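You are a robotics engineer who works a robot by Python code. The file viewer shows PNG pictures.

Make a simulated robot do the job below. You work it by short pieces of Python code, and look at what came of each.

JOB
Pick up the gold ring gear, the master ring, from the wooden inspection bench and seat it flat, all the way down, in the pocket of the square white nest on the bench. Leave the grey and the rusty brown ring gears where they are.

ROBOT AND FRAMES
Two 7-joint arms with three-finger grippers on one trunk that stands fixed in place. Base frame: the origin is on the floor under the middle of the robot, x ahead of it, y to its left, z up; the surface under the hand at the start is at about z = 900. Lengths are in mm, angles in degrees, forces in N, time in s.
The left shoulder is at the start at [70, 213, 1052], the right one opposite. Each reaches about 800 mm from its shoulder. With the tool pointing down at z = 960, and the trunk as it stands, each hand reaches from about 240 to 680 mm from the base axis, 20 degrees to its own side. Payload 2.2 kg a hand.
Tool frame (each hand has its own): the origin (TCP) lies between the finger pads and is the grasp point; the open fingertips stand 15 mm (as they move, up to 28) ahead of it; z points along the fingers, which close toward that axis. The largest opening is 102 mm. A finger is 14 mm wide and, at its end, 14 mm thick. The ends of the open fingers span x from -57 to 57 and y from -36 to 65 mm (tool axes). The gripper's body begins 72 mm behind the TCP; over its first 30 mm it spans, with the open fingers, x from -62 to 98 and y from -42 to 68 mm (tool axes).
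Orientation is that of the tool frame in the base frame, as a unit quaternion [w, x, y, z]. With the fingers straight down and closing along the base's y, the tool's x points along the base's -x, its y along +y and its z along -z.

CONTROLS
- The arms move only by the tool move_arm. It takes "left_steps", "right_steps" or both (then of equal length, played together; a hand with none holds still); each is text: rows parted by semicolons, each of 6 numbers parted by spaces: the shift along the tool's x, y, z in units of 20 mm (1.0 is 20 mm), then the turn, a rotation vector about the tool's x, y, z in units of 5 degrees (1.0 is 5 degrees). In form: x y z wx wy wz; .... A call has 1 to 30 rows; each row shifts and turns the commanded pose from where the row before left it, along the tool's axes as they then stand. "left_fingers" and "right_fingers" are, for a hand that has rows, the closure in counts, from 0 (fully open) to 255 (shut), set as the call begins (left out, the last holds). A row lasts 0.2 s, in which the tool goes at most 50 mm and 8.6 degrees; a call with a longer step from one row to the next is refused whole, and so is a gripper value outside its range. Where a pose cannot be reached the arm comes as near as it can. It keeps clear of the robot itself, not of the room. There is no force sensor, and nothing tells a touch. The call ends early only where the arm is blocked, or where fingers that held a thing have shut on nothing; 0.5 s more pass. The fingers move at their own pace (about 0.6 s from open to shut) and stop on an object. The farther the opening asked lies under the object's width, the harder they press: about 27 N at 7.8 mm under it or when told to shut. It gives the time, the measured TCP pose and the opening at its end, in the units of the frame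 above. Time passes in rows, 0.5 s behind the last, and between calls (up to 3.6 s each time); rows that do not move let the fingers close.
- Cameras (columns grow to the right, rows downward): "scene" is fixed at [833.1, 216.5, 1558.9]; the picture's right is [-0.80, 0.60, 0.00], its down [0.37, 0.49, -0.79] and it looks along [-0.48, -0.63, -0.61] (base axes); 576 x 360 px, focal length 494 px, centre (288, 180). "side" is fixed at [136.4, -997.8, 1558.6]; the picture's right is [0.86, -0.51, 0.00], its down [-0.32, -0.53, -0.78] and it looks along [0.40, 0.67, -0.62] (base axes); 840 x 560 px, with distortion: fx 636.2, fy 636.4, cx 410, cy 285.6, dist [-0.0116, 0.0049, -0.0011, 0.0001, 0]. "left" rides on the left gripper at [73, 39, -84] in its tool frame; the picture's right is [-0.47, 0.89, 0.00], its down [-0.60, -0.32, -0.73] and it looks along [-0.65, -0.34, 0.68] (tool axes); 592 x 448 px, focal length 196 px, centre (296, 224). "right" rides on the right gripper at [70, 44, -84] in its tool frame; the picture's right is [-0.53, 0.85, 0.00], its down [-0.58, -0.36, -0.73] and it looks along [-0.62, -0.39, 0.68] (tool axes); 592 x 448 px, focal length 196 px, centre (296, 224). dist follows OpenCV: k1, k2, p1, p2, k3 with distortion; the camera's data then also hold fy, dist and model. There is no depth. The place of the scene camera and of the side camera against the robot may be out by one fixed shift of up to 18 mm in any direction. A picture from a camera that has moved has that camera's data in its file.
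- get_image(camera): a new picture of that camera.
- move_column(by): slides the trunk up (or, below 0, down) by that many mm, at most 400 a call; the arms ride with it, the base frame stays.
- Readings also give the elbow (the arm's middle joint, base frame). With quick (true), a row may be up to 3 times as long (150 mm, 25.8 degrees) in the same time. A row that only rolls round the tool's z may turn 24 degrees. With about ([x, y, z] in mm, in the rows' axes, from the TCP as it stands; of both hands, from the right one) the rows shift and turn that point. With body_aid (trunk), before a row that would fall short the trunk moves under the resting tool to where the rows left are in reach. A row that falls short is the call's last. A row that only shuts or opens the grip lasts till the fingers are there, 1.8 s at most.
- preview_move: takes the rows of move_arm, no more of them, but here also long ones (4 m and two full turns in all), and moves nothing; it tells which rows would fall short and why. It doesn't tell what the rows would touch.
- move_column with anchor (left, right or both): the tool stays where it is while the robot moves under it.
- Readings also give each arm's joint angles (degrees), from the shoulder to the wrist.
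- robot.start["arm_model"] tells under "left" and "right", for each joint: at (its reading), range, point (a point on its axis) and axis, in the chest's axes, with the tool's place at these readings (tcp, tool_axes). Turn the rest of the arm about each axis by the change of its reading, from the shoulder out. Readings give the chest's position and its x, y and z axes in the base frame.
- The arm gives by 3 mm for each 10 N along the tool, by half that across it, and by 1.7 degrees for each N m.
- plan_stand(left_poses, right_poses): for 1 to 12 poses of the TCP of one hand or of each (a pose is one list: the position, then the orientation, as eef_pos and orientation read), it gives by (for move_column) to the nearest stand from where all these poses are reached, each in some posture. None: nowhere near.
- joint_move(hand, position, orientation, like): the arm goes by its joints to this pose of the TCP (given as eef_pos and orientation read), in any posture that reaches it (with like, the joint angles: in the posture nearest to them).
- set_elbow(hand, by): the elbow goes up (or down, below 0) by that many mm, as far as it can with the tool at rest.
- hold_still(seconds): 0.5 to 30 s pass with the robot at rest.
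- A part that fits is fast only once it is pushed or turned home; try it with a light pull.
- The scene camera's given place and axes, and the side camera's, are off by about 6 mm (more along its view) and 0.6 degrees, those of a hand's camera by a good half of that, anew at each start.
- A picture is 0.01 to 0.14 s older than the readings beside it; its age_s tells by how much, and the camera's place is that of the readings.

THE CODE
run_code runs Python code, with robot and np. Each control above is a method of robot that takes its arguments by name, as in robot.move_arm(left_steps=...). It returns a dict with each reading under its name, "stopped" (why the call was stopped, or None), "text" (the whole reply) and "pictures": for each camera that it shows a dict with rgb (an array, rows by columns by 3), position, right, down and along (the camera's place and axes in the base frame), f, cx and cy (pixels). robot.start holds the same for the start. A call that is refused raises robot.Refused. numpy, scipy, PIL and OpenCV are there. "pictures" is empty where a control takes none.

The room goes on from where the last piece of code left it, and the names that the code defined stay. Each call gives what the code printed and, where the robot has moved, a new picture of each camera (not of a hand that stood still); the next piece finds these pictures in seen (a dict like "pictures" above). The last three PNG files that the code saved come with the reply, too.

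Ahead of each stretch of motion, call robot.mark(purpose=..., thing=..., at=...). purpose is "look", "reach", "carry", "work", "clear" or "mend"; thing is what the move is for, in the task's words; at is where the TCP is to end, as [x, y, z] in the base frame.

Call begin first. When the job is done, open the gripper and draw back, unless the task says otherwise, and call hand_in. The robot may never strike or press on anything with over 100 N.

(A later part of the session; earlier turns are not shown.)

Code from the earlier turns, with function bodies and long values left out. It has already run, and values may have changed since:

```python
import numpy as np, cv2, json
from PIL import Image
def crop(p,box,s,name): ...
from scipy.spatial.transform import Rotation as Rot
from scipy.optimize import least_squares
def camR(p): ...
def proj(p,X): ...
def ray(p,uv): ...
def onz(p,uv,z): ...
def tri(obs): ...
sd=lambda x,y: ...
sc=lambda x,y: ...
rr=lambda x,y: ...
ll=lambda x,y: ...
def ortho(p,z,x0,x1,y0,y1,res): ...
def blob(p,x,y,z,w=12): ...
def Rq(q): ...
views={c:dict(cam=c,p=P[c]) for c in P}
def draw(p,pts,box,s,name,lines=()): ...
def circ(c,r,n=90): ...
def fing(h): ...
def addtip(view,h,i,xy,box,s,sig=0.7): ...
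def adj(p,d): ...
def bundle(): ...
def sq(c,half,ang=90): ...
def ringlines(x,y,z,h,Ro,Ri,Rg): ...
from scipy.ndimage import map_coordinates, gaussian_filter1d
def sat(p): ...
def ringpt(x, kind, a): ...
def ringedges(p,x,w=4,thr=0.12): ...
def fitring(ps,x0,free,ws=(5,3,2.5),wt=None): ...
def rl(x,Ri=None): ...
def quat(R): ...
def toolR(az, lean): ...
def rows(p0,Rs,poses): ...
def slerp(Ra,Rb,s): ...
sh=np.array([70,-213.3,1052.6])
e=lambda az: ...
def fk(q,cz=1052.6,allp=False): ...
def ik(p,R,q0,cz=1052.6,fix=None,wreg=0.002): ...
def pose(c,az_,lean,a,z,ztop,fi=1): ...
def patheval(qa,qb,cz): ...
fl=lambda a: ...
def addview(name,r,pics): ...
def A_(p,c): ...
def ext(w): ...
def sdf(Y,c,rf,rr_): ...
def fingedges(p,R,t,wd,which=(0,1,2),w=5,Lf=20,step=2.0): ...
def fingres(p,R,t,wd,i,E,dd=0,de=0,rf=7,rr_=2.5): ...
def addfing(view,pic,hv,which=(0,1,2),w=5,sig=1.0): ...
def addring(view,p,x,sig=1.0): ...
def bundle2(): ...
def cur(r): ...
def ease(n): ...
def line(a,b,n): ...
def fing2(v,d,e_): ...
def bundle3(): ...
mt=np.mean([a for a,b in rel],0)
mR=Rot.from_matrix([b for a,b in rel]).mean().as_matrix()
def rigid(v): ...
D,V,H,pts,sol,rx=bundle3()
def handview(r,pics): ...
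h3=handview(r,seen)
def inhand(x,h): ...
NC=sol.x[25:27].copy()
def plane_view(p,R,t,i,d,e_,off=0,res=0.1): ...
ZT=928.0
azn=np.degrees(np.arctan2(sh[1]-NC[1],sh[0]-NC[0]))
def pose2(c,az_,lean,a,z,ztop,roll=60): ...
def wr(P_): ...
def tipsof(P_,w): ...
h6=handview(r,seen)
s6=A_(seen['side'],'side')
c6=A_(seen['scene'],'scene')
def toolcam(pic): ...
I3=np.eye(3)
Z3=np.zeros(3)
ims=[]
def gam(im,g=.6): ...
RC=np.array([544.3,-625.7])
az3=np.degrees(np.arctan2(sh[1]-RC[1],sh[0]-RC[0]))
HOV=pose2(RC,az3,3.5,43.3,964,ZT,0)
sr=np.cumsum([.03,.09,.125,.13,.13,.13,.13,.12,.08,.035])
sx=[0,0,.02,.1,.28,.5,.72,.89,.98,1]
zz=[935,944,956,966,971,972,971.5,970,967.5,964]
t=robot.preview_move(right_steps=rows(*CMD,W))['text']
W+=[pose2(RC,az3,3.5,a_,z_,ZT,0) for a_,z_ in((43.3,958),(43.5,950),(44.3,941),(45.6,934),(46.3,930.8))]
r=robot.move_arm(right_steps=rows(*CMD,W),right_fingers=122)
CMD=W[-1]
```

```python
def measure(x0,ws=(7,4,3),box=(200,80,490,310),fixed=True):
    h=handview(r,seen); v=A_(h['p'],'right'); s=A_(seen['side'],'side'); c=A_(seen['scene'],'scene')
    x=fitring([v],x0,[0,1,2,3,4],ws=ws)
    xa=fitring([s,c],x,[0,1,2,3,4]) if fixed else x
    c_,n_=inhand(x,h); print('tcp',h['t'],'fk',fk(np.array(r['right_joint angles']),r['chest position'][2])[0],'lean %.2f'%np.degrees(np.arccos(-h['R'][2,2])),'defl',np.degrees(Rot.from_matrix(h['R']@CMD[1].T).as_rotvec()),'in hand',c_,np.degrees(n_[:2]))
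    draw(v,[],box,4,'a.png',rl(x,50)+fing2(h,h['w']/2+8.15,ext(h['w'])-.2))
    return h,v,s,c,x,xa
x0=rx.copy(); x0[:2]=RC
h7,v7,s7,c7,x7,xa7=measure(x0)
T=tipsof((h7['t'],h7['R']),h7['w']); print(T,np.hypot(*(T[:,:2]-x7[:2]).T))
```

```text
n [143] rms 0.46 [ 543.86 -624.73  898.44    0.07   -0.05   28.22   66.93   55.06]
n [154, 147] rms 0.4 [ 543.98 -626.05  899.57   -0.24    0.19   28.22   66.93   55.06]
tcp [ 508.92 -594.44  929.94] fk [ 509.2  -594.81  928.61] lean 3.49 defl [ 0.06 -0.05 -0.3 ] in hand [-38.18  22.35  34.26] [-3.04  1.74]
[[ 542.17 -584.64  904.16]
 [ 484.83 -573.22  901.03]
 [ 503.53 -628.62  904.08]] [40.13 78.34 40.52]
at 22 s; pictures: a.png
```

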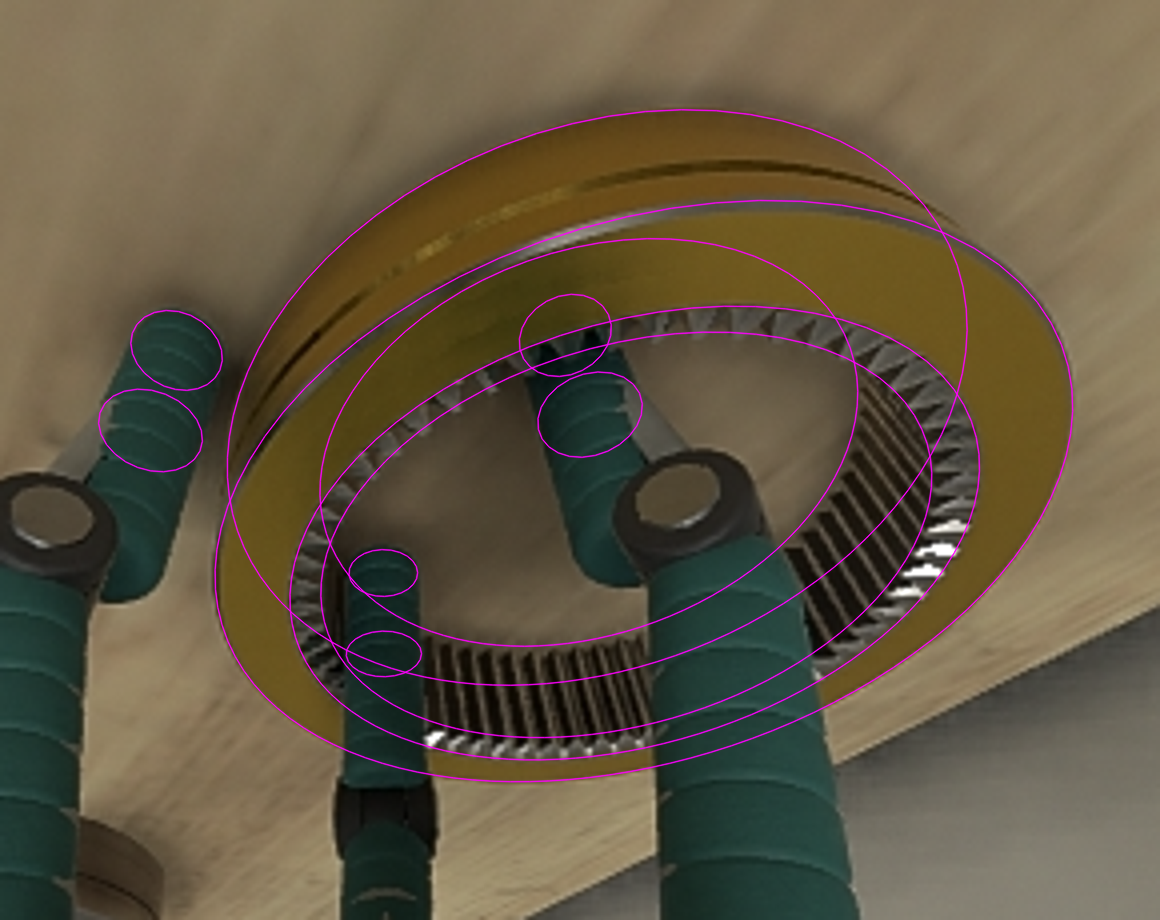

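```python
robot.mark(purpose='mend',thing='gold ring gear',at=fl(CMD[0]))
r=robot.move_arm(right_steps='0 0 0 0 0 0',right_fingers=255); print(r['text']); r8=r
pics8={c:robot.get_image(camera=c)['pictures'][c] for c in('right','side','scene')}
h8=handview(r,pics8); x0=x7.copy(); x0[:2]-=3*e(az3)[:2]; x8=fitring([A_(h8['p'],'right')],x0,[0,1,2,3,4],ws=(7,4,3)); c_,n_=inhand(x8,h8); print(h8['t'],c_,np.degrees(n_[:2]))
N=pose2(NC,180,3.5,50,939,936.5,0)
if 25<r['right_width']<38:
    robot.mark(purpose='carry',thing='gold ring gear',at=fl(N[0]))
    W=[(CMD[0]+[0,0,dz],CMD[1]) for dz in(1.5,5,9,12.5,14)]
    r=robot.move_arm(right_steps=rows(*CMD,W)); CMD=W[-1]; print(r['text']); print(CMD[0])
```

```text
clock: 22.3
left_eef_pos: [415.0, -2.6, 1318.4]
left_orientation: [0.0, -0.001, 1.0, 0.0]
left_width: 99.7
left_joint angles: [144.2, -1.2, -105.5, 47.0, 141.9, -115.2, 52.8]
left_elbow: [252.1, 179.2, 1392.5]
right_eef_pos: [508.9, -594.4, 929.5]
right_orientation: [0.019, 0.583, 0.812, -0.001]
right_width: 31.7
right_joint angles: [82.3, 56.4, -71.7, 33.2, -102.8, 90.6, -133.0]
right_elbow: [258.7, -451.5, 1137.2]
right joints allow a turn about the tool's z of: [300.0, -40.0]
trunk travel left (down, up): [-690.0, 250.0]
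chest position: [1.6, -0.3, 1153.1]
chest axes: [[1.0, 0.0, -0.0007], [0.0, 1.0, 0.0006], [0.0007, -0.0006, 1.0]]
n [138] rms 0.43 [ 547.21 -627.55  899.1     0.03    0.07   28.22   66.93   55.06]
[ 509.41 -594.28  929.88] [-42.66  24.4   32.68] [-1.87  1.28]
clock: 24.2
left_eef_pos: [414.6, -4.5, 1317.5]
left_orientation: [-0.001, -0.001, 1.0, 0.001]
left_width: 99.7
left_joint angles: [144.2, -1.2, -105.5, 47.0, 141.9, -115.2, 52.7]
left_elbow: [252.1, 179.2, 1392.5]
right_eef_pos: [510.4, -596.6, 941.8]
right_orientation: [0.027, 0.583, 0.812, -0.004]
right_width: 29.7
right_joint angles: [83.5, 58.0, -71.8, 36.9, -103.4, 91.6, -130.9]
right_elbow: [256.1, -454.6, 1139.3]
right joints allow a turn about the tool's z of: [300.0, -40.0]
trunk travel left (down, up): [-690.0, 250.0]
chest position: [1.9, -1.9, 1152.4]
chest axes: [[1.0, 0.0, -0.0019], [0.0, 1.0, 0.0019], [0.0019, -0.0019, 1.0]]
[ 509.23 -595.21  944.8 ]
at 24 s; pictures: scene, right, side
```

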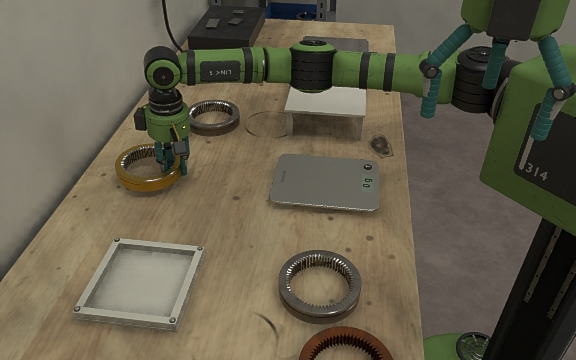

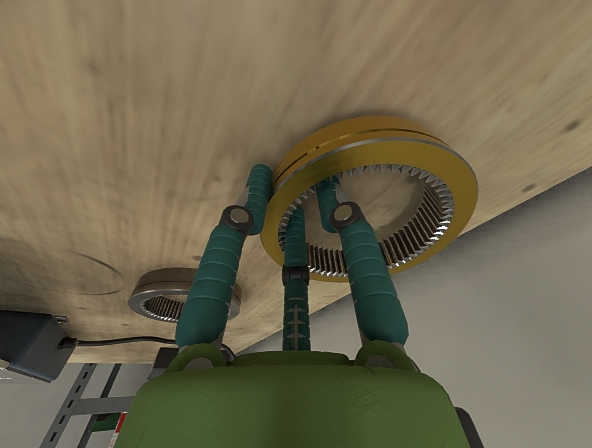

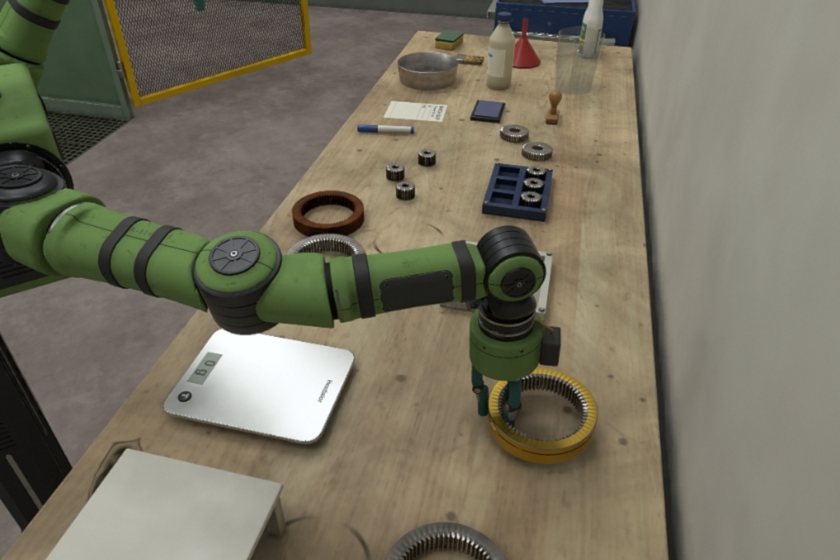

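```python
x0=x8.copy(); x0[2]+=8
h9,v9,s9,c9,x9,xa9=measure(x0,ws=(10,7,4,3))
draw(s9,[],(450,350,610,480),7,'b.png',rl(xa9))
```

```text
n [83] rms 1.05 [ 547.61 -629.66  911.52    0.8     1.42   28.22   66.93   55.06]
n [153, 136] rms 0.54 [ 548.39 -630.64  914.98   -2.26   -2.22   28.22   66.93   55.06]
tcp [ 510.46 -595.57  942.77] fk [ 509.24 -593.46  944.57] lean 3.14 defl [ 0.11  0.39 -0.23] in hand [-42.63  23.4   33.97] [-4.02  2.51]
at 24 s; pictures: a.png, b.png
```

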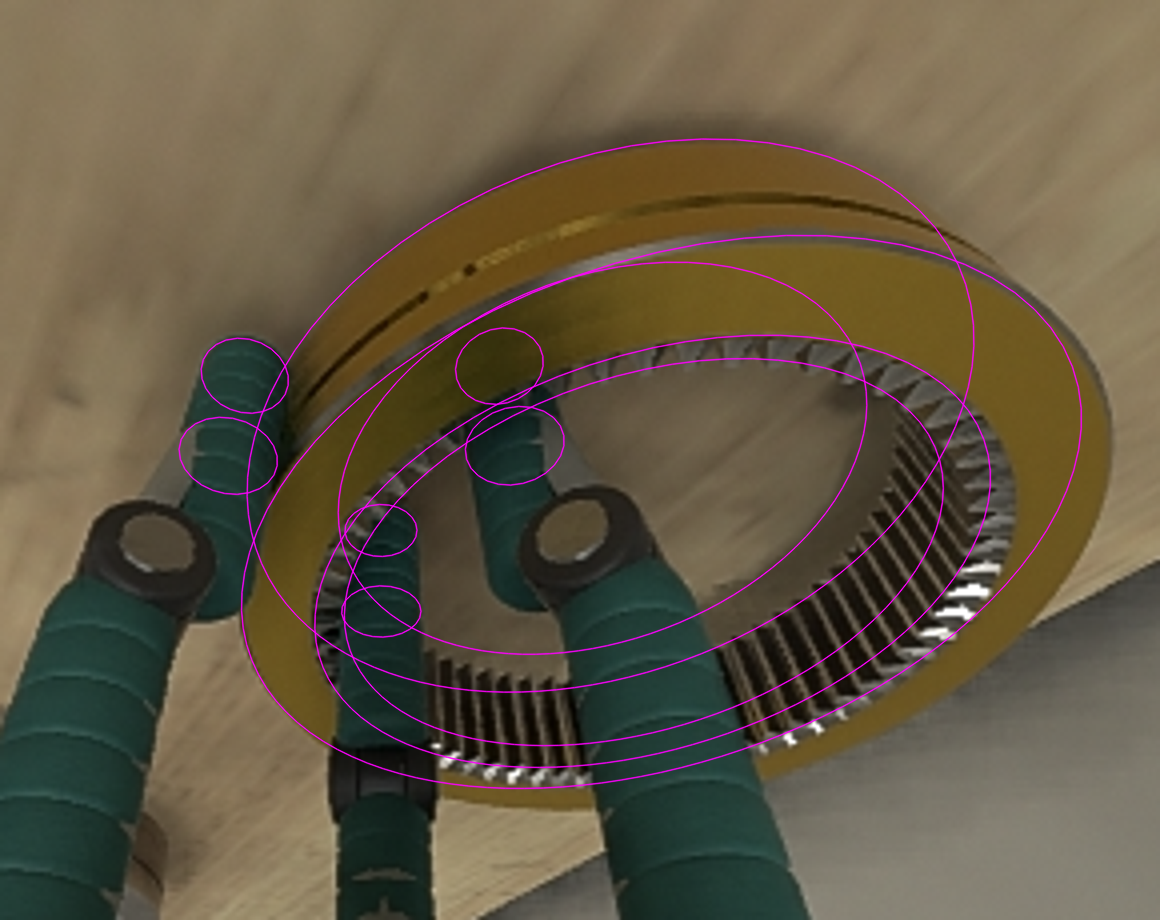

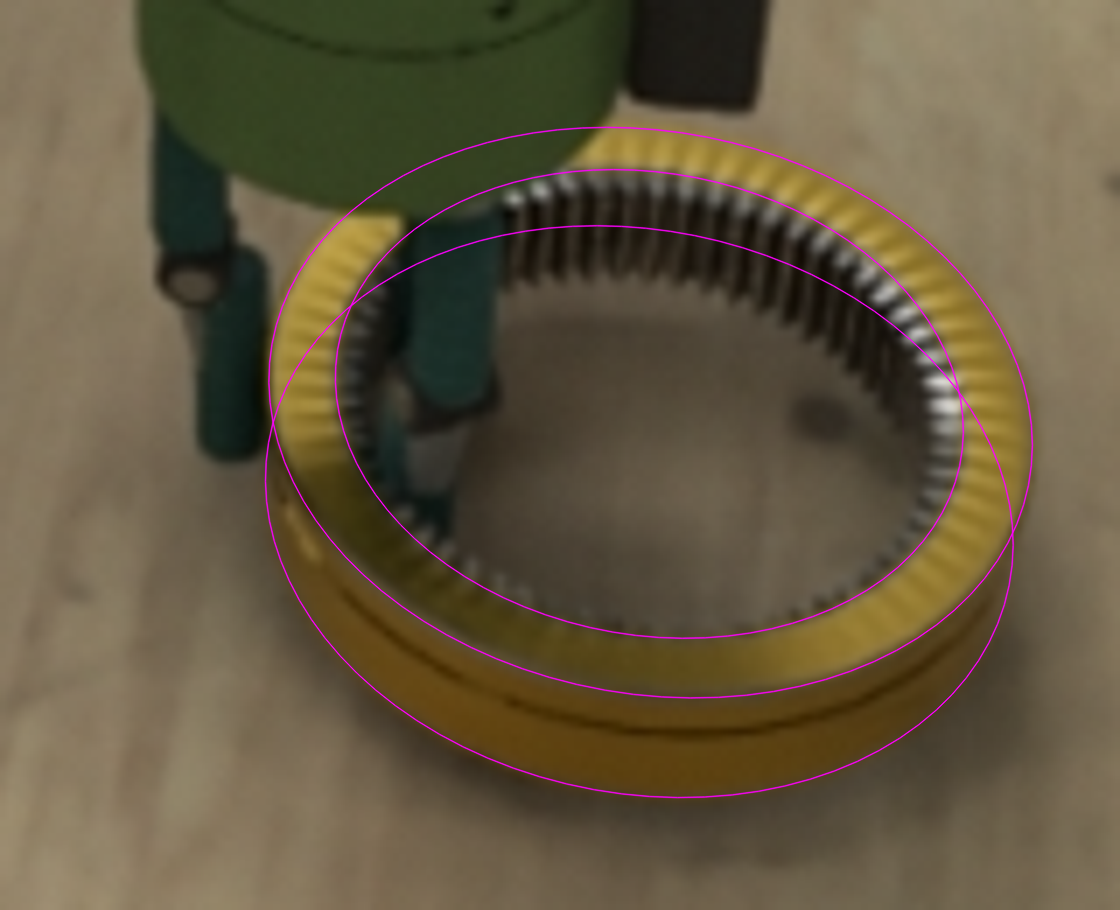

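```python
h9,v9,s9,c9,x9,xa9=measure(xa9,ws=(7,5,4,3))
pn=robot.get_image(camera='right')['pictures']['right']; v9b=dict(v9); v9b['rgb']=pn['rgb']; fitring([v9b],x9,[0,1,2,3,4],ws=(4,3))
cin,nin=inhand(x9,h9)
def carrypose(c,az_,lean,leanaz=None):
    # TCP pose that puts the ring's bottom centre at c
    la=az_ if leanaz is None else leanaz
    R=toolR(la,lean)@Rot.from_euler('z',la-az_,degrees=True).as_matrix(); return np.array(c)-R@cin,R
for a_ in(180,175):
  for lean in(0.5,1,1.5,2,2.5):
    N=carrypose([*NC,908.5],a_,lean,azn); NH=carrypose([*NC,932],a_,lean,azn)
    UP=(CMD[0]+[0,0,25],CMD[1])
    print(a_,lean,N[0],'R %.1f %.1f'%(wr(N),wr(NH)),robot.preview_move(right_steps=rows(*CMD,[UP]+line(UP,NH,6)+[N]))['text'])
```

```text
n [139] rms 0.54 [ 549.14 -630.08  915.22   -2.15   -2.01   28.22   66.93   55.06]
n [153, 136] rms 0.54 [ 548.39 -630.63  914.99   -2.23   -2.21   28.22   66.93   55.06]
tcp [ 510.46 -595.57  942.77] fk [ 509.24 -593.46  944.57] lean 3.14 defl [ 0.11  0.39 -0.23] in hand [-43.7   24.8   30.36] [-0.12  0.21]
n [138] rms 0.53 [ 549.14 -630.09  915.21   -2.19   -1.98   28.22   66.93   55.06]
180 0.5 [ 634.93 -360.91  938.43] R 581.8 582.2 every row is in reach
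180 1 [ 634.67 -360.85  938.  ] R 579.6 580.1 every row is in reach
180 1.5 [ 634.43 -360.79  937.56] R 577.5 577.9 every row is in reach
180 2 [ 634.18 -360.73  937.13] R 575.4 575.8 every row is in reach
180 2.5 [ 633.94 -360.67  936.69] R 573.3 573.7 every row is in reach
175 0.5 [ 635.15 -356.53  938.42] R 580.9 581.3 every row is in reach
175 1 [ 634.9  -356.47  937.98] R 578.8 579.2 every row is in reach
175 1.5 [ 634.65 -356.41  937.54] R 576.7 577.1 every row is in reach
175 2 [ 634.41 -356.35  937.1 ] R 574.5 574.9 every row is in reach
175 2.5 [ 634.16 -356.29  936.66] R 572.4 572.8 every row is in reach
at 24 s; pictures: scene, side, a.png
```

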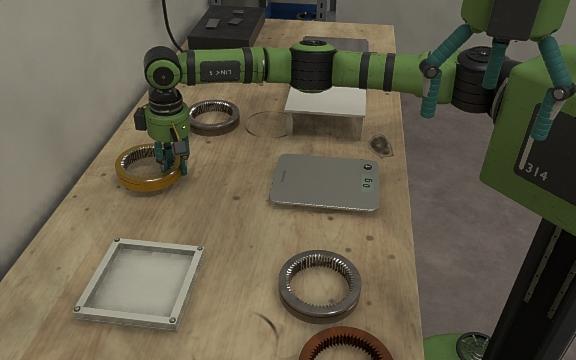

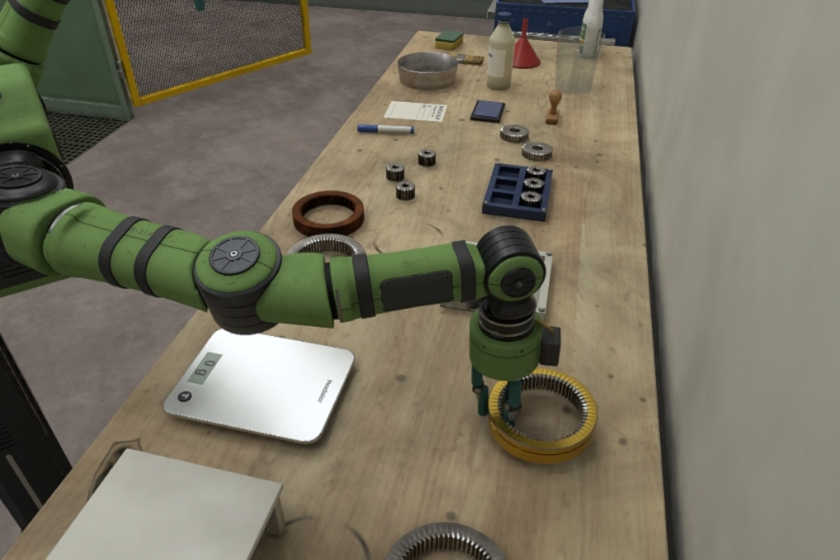

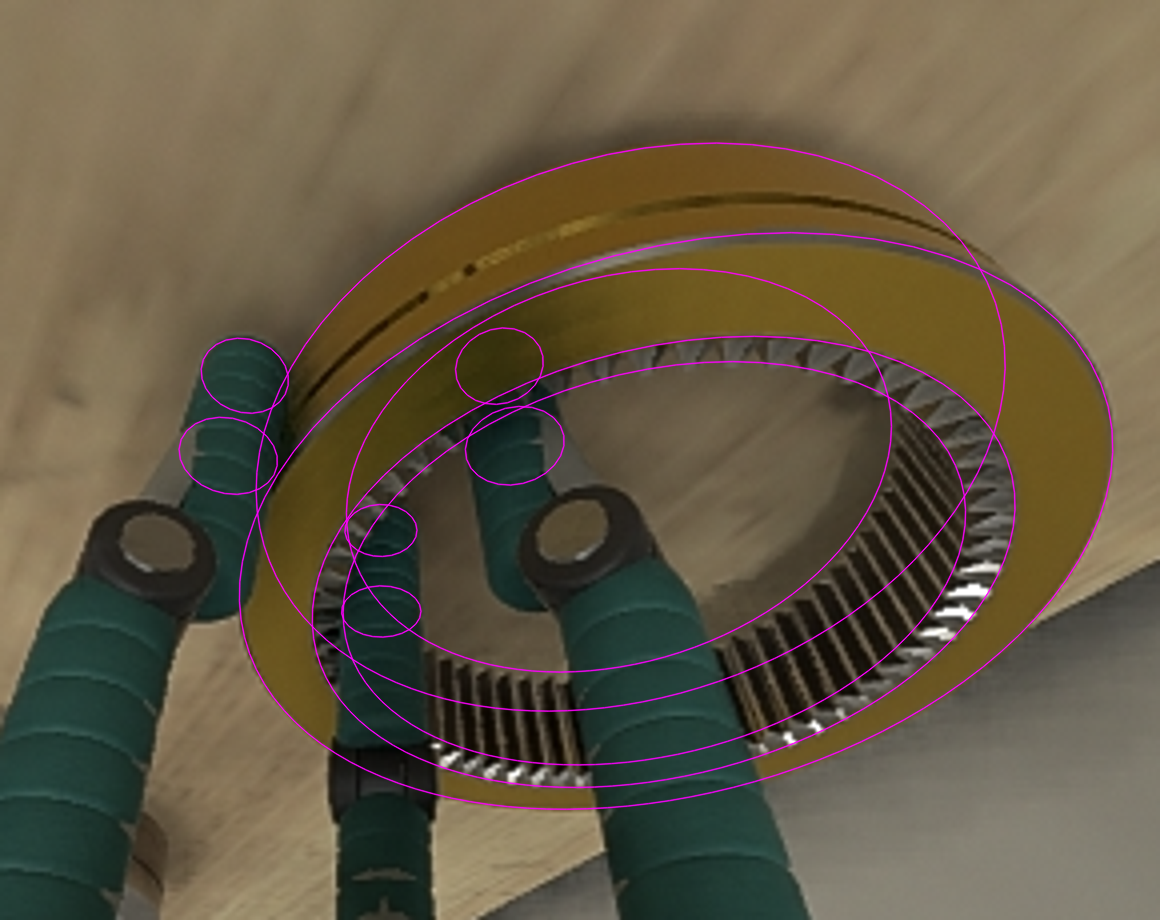

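```python
NH=carrypose([NC[0]-1,NC[1]+0.3,933.5],180,1.6,azn); N=carrypose([*NC,909.5],180,1.6,azn)
n=13; u=np.linspace(0,1,n+1)[1:]; sm=u**3*(10-15*u+6*u*u)
zz=CMD[0][2]+np.array([3,9,16,21.5,24.5,26,26,26,25.5,24.5,22.5,20,0]); zz[-1]=NH[0][2]
W=[(np.r_[(CMD[0]+(NH[0]-CMD[0])*s)[:2],z],slerp(CMD[1],NH[1],s)) for s,z in zip(sm,zz)]
print(zz,[round(float(wr(P_)),1) for P_ in W])
t=robot.preview_move(right_steps=rows(*CMD,W))['text']; print(t)
if 'every row' in t:
    robot.mark(purpose='carry',thing='gold ring gear',at=fl(N[0]))
    r=robot.move_arm(right_steps=rows(*CMD,W)); CMD=W[-1]; print(r['text']); print(CMD[0],np.array(quat(CMD[1])).round(4).tolist())
```

```text
[947.8  953.8  960.8  966.3  969.3  970.8  970.8  970.8  970.3  969.3  967.3  964.8  962.48] [568.7, 567.5, 565.1, 561.9, 559.0, 557.7, 558.7, 562.1, 566.9, 571.5, 574.9, 576.4, 576.5]
every row is in reach
clock: 27.9
left_eef_pos: [416.9, -4.1, 1316.5]
left_orientation: [-0.001, -0.001, 1.0, 0.0]
left_width: 99.7
left_joint angles: [144.2, -1.2, -105.5, 47.0, 141.9, -115.2, 52.7]
left_elbow: [252.1, 179.2, 1392.5]
right_eef_pos: [633.7, -362.3, 962.1]
right_orientation: [0.014, 0.261, 0.965, 0.001]
right_width: 29.7
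right_joint angles: [88.5, 29.3, -74.7, 31.3, -103.7, 94.6, -148.7]
right_elbow: [348.4, -337.8, 1152.0]
right joints allow a turn about the tool's z of: [320.0, -20.0]
trunk travel left (down, up): [-690.0, 250.0]
chest position: [1.6, -1.0, 1151.0]
chest axes: [[1.0, 0.0, -0.0021], [0.0, 1.0, 0.0011], [0.0021, -0.0011, 1.0]]
[ 633.38 -360.47  962.48] [0.014, 0.2588, 0.9658, 0.0004]
at 28 s; pictures: scene, right, side
```

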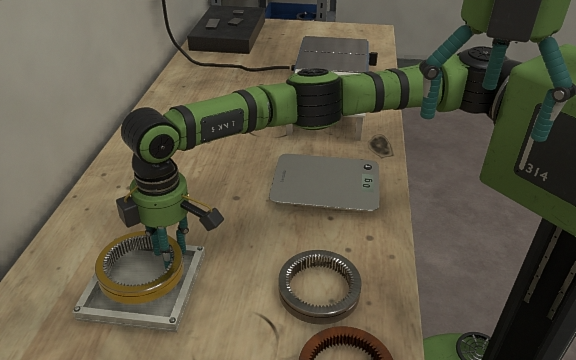

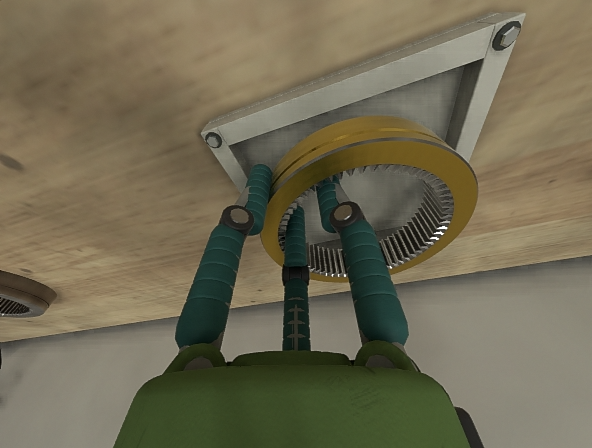

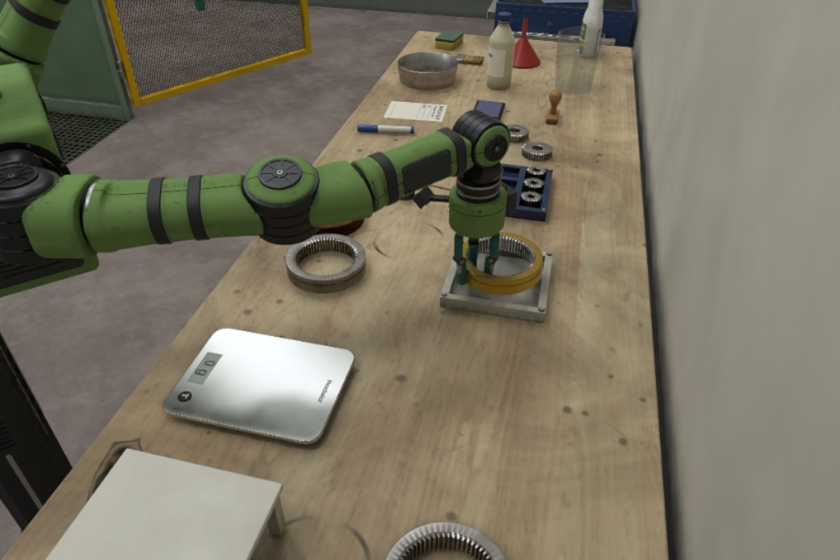

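```python
hh=handview(r,seen); x0=rx.copy(); x0[:3]=hh['t']+hh['R']@cin; x0[4]=-1.4
h10,v10,s10,c10,x10,xa10=measure(x0,ws=(5,4,3))
def nestline(y,side_,inner,ts):
    # y: cx,cy,ztop,ang,half_in,half_out
    a=np.radians(y[3]+45+90*side_); n=np.array([np.cos(a),np.sin(a),0]); t=np.array([-n[1],n[0],0])
    return np.array(y[:3])+n*(y[4] if inner else y[5])+np.atleast_1d(ts)[:,None]*t
def nestedges(p,y,w=3):
    im=p['rgb'].astype('f4'); B=im[...,2]; s=sat(p); grn=im[...,1]-im[...,0]; out=[]
    for sd_ in range(4):
        for inner in(1,0):
            for t in np.arange(-62,63,4.):
                uv,u2=proj(p,nestline(y,sd_,inner,[t,t+.5])); tt=(u2-uv)/np.linalg.norm(u2-uv); n=np.array([tt[1],-tt[0]])
                o=proj(p,nestline(y,sd_,1-inner,t))[0]
                if n@(o-uv)>0:n=-n
                ds=np.arange(-w,w+.01,.1); q=uv+ds[:,None]*n-.5; f=lambda A:map_coordinates(A,[q[:,1],q[:,0]],order=1)
                if f(s).max()>(0.22 if inner else 0.4) or f(grn).max()>9: continue
                pr=f(B); g=gaussian_filter1d(pr,5,order=1); i=np.argmin(g)
                if i<6 or i>len(ds)-7 or pr[max(i-12,0)]-pr[min(i+12,len(ds)-1)]<18 or f(s)[max(i-12,0)]>0.17: continue
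                out.append((sd_,inner,t,uv+ds[i]*n,n))
    return out
def fitnest(ps,y0,free,ws=(4,2.5)):
    y=np.array(y0,float)
    for w in ws:
        E=[nestedges(p,y,w) for p in ps]
        def f(v):
            z=y.copy(); z[free]=v
            return np.array([(proj(p,nestline(z,a,b,t))[0]-uv)@n for p,e_ in zip(ps,E) for a,b,t,uv,n in e_])
        s=least_squares(f,y[free],loss='soft_l1',f_scale=.4); y[free]=s.x
    print('nest n',[[sum(1 for q in e_ if q[0]==k and q[1]==i) for k in range(4) for i in(1,0)] for e_ in E],'rms %.2f'%np.sqrt(np.mean(s.fun**2)),y); return y
y0=[*NC,921.6,90,68.9,81]
ys=fitnest([V['side'],V['scene']],y0,[0,1,2,3,4,5],(2.5,2)); yn=fitnest([s10,c10],ys,[0,1,2,3],(2.5,2))
yh=fitnest([v10],ys,[0,1,2,3],(6,4,3)); yh2=fitnest([v10],yh,[0,1,3,4,5],(4,3))
print('ring-nest fixed',xa10[:3]-ys[:3],'hand',x10[:3]-yh[:3])
def nl(y): return [sq(y[:3],y[4],y[3]),sq(y[:3],y[5],y[3]),sq(np.array(y[:3])-[0,0,14],y[4],y[3])]
draw(v10,[],(180,0,540,300),4,'a.png',rl(x10)+nl(yh))
draw(s10,[],(430,220,565,330),9,'b.png',rl(xa10)+nl(ys)[:2])
draw(c10,[],(65,220,215,340),8,'c.png',rl(xa10)+nl(ys)[:2])
```

```text
n [139] rms 0.4 [ 685.02 -362.8   933.27   -0.59   -1.39   28.22   66.93   55.06]
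n [129, 146] rms 0.43 [ 684.27 -362.97  932.83   -0.48   -1.21   28.22   66.93   55.06]
tcp [ 633.81 -362.    962.24] fk [ 631.42 -360.73  962.26] lean 1.69 defl [ 0.03 -0.1  -0.27] in hand [-43.8   24.84  30.44] [-0.11  0.34]
nest n [[32, 32, 5, 32, 32, 32, 32, 32], [32, 32, 32, 32, 32, 32, 30, 32]] rms 0.17 [ 685.84 -361.13  921.06   89.98   69.96   81.97]
nest n [[19, 21, 18, 21, 14, 32, 8, 2], [32, 32, 5, 6, 15, 12, 32, 32]] rms 0.30 [ 685.79 -361.2   920.97   89.96   69.96   81.97]
nest n [[31, 32, 5, 7, 4, 5, 15, 19]] rms 0.66 [ 686.99 -360.96  921.37   89.95   69.96   81.97]
nest n [[32, 32, 5, 7, 4, 5, 15, 19]] rms 0.64 [ 687.01 -360.98  921.37   89.95   70.04   81.96]
ring-nest fixed [-1.58 -1.84 11.76] hand [-1.97 -1.85 11.9 ]
at 28 s; pictures: a.png, b.png, c.png
```

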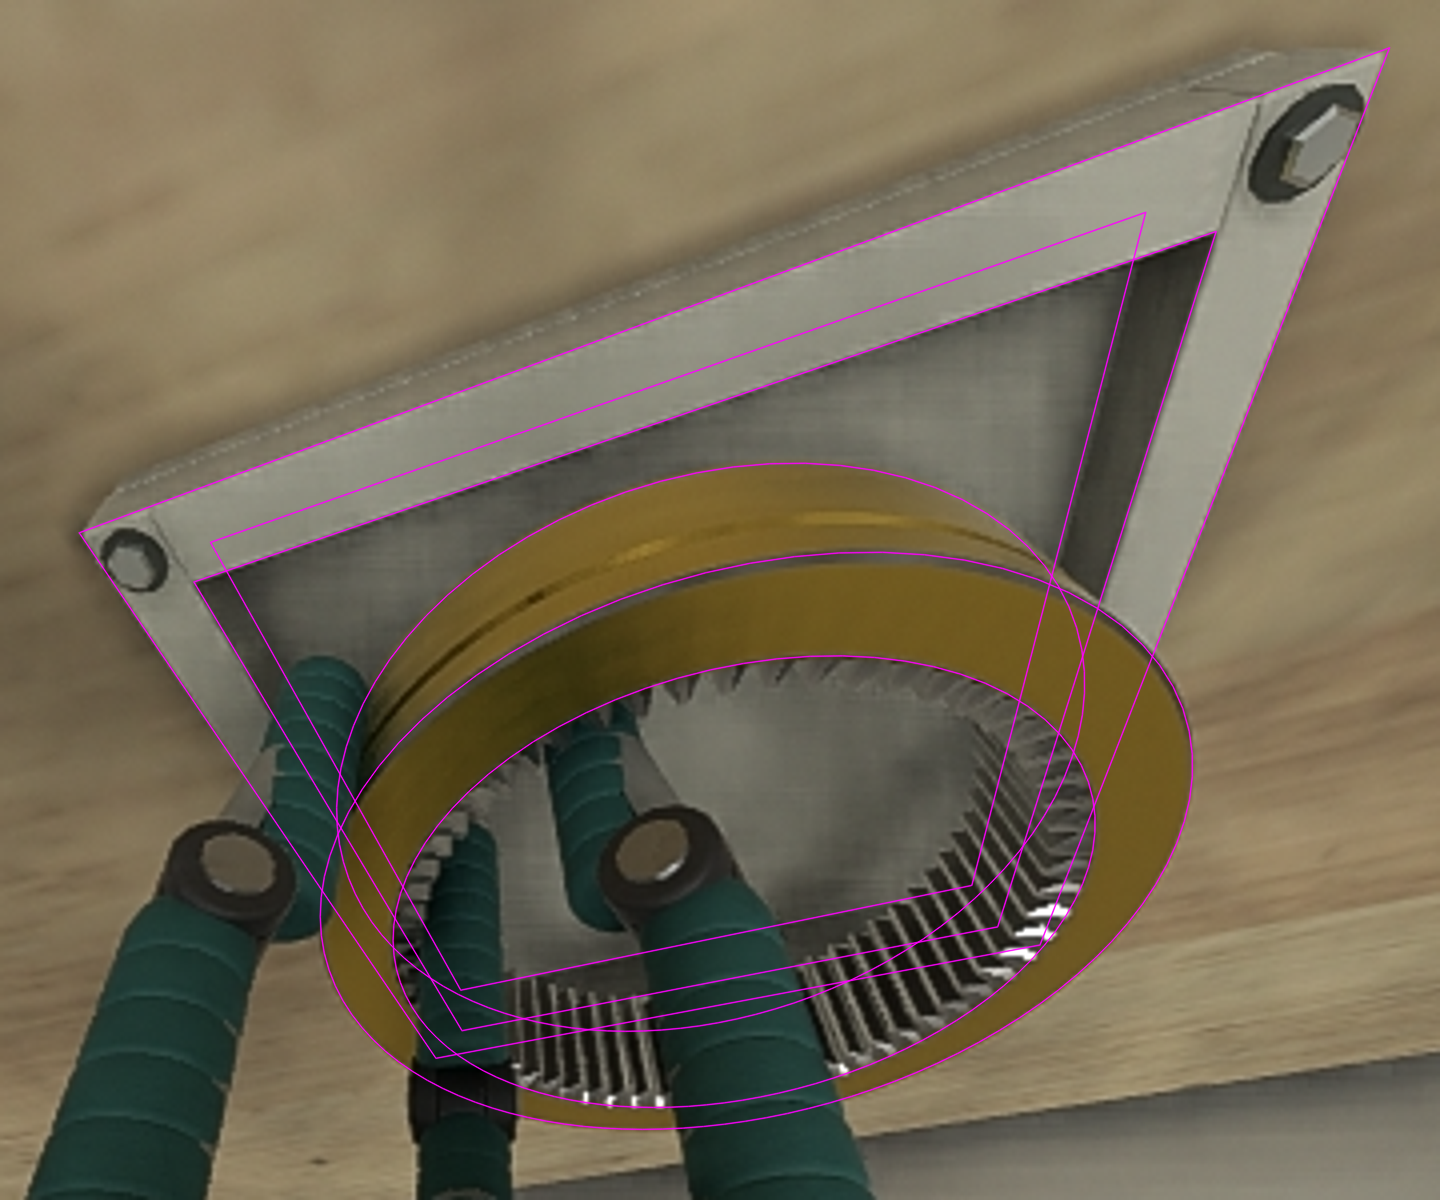

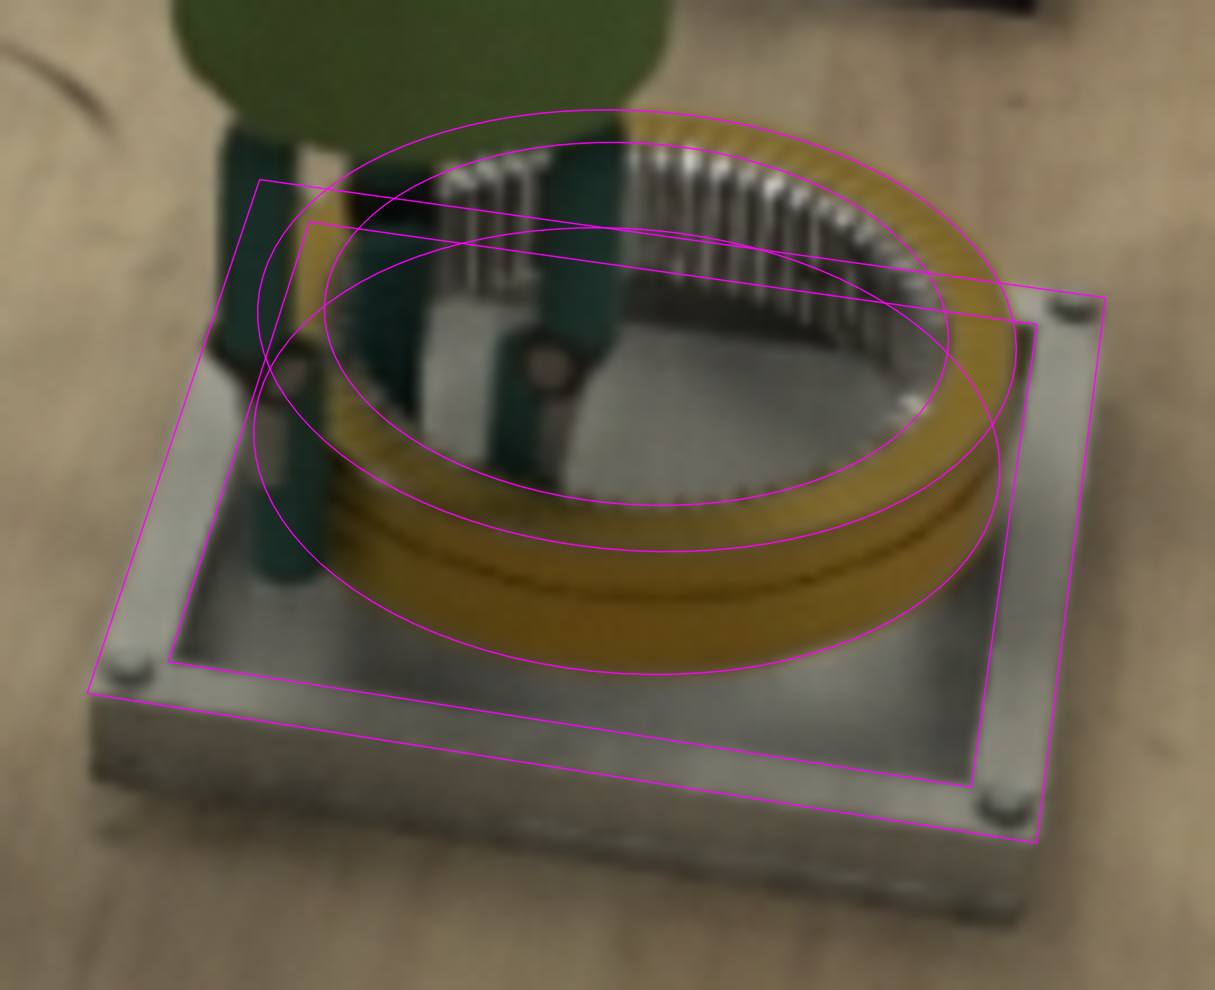

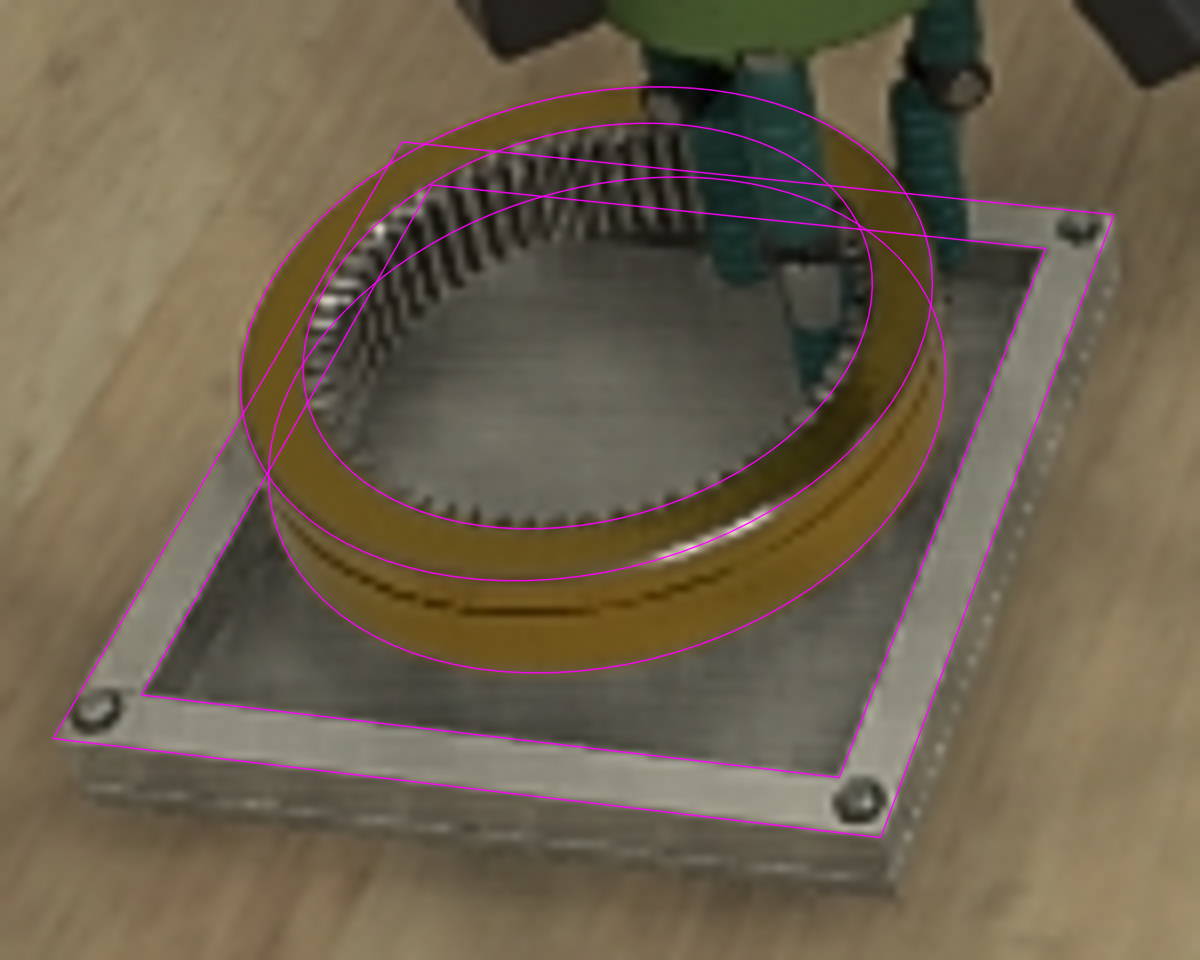

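```python
cc=CMD[0]+CMD[1]@cin
def shifted(dxy,dz,s):
    R=Rot.from_rotvec(np.radians([0.45*s,0.3*s,0])).as_matrix()@CMD[1]; return cc+np.r_[np.array(dxy)*s,dz]-R@cin,R
W=[shifted([1.8,1.85],-dz,s) for dz,s in((1.5,.4),(4.5,.85),(8.5,1),(13,1),(17.5,1),(21,1),(23.5,1),(25.3,1))]
print([round(float(wr(P_)),1) for P_ in W])
t=robot.preview_move(right_steps=rows(*CMD,W))['text']; print(t)
if 'every row' in t:
    robot.mark(purpose='carry',thing='gold ring gear',at=fl(W[-1][0]))
    r=robot.move_arm(right_steps=rows(*CMD,W)); CMD=W[-1]; print(r['text']); print(CMD[0],np.array(quat(CMD[1])).round(4).tolist())
```

```text
[577.7, 578.9, 579.2, 579.1, 579.1, 579.0, 579.0, 579.0]
every row is in reach
clock: 29.9
left_eef_pos: [416.7, -4.0, 1316.6]
left_orientation: [-0.001, -0.001, 1.0, 0.0]
left_width: 99.7
left_joint angles: [144.2, -1.2, -105.5, 47.0, 141.9, -115.2, 52.8]
left_elbow: [252.1, 179.2, 1392.5]
right_eef_pos: [636.2, -359.8, 937.5]
right_orientation: [0.01, 0.262, 0.965, 0.003]
right_width: 29.7
right_joint angles: [86.5, 27.1, -74.8, 26.8, -103.6, 92.0, -150.7]
right_elbow: [351.7, -323.7, 1142.6]
right joints allow a turn about the tool's z of: [320.0, -20.0]
trunk travel left (down, up): [-690.0, 250.0]
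chest position: [1.5, -0.9, 1151.0]
chest axes: [[1.0, 0.0, -0.0019], [0.0, 1.0, 0.0011], [0.0019, -0.0011, 1.0]]
[ 635.33 -358.85  937.45] [0.0104, 0.2588, 0.9659, 0.0035]
at 30 s; pictures: scene, right, side
```

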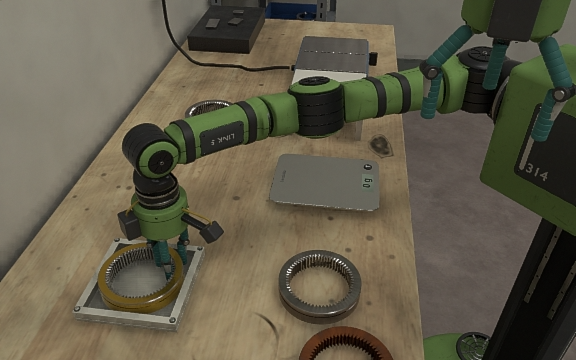

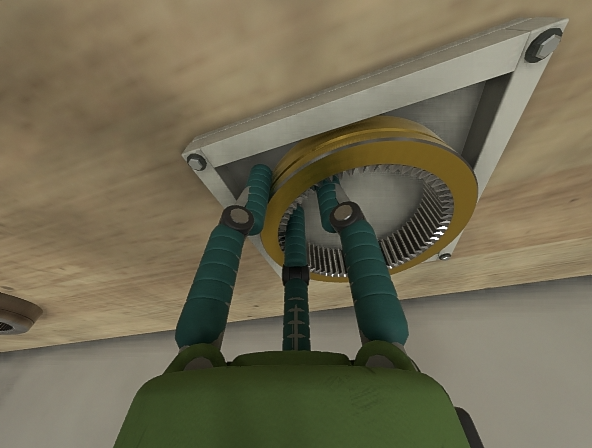

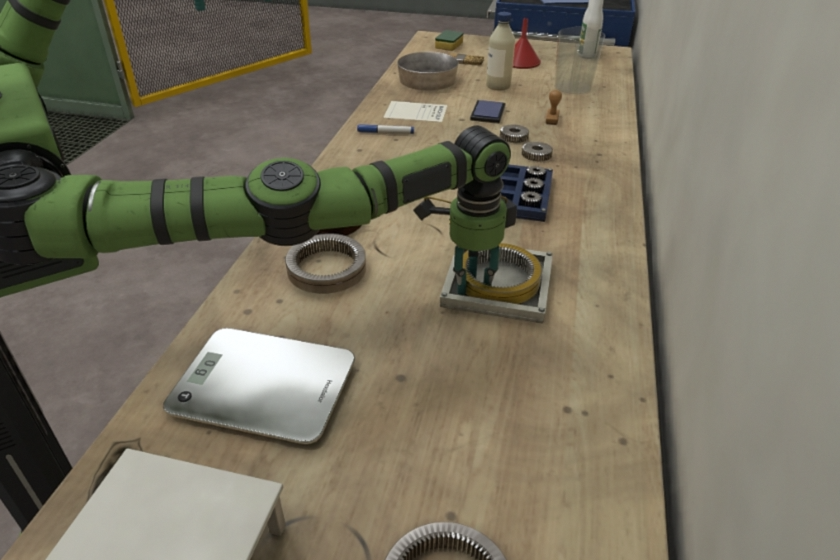

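```python
hh=handview(r,seen); x0=rx.copy(); x0[:3]=hh['t']+hh['R']@cin; x0[4]=-0.8
_re=ringedges
def ringedges(p,x,w=4,thr=0.12):
    out=[]
    for q in _re(p,x,w,thr):
        if q[0]=='bot':
            X=ringpt(x,'bot',q[1])[0]; d=p['position']-X; Y=X+d*(921.1-X[2])/d[2]-ys[:3]
            if X[2]<921 and (abs(Y[0])+abs(Y[1]))/2**.5>66: continue
        out.append(q)
    return out
h11,v11,s11,c11,x11,xa11=measure(x0,ws=(5,4,3))
yh=fitnest([v11],ys,[0,1,2,3],(6,4,3))
print('ring-nest fixed',xa11[:3]-ys[:3],'hand',x11[:3]-yh[:3])
draw(v11,[],(180,0,592,300),4,'a.png',rl(x11)+nl(yh))
```

```text
n [127] rms 0.41 [ 688.01 -360.38  908.2    -0.19   -0.95   28.22   66.93   55.06]
n [103, 120] rms 0.55 [ 686.73 -361.21  908.32   -0.25   -1.01   28.22   66.93   55.06]
tcp [ 636.94 -359.69  937.6 ] fk [ 633.77 -359.04  937.05] lean 1.23 defl [-0.    0.03 -0.31] in hand [-43.9   24.82  30.49] [-0.11  0.36]
nest n [[20, 32, 4, 22, 4, 0, 10, 21]] rms 0.34 [ 687.47 -360.81  920.73   89.9    69.96   81.97]
ring-nest fixed [  0.89  -0.09 -12.74] hand [  0.54   0.42 -12.53]
at 30 s; pictures: a.png
```

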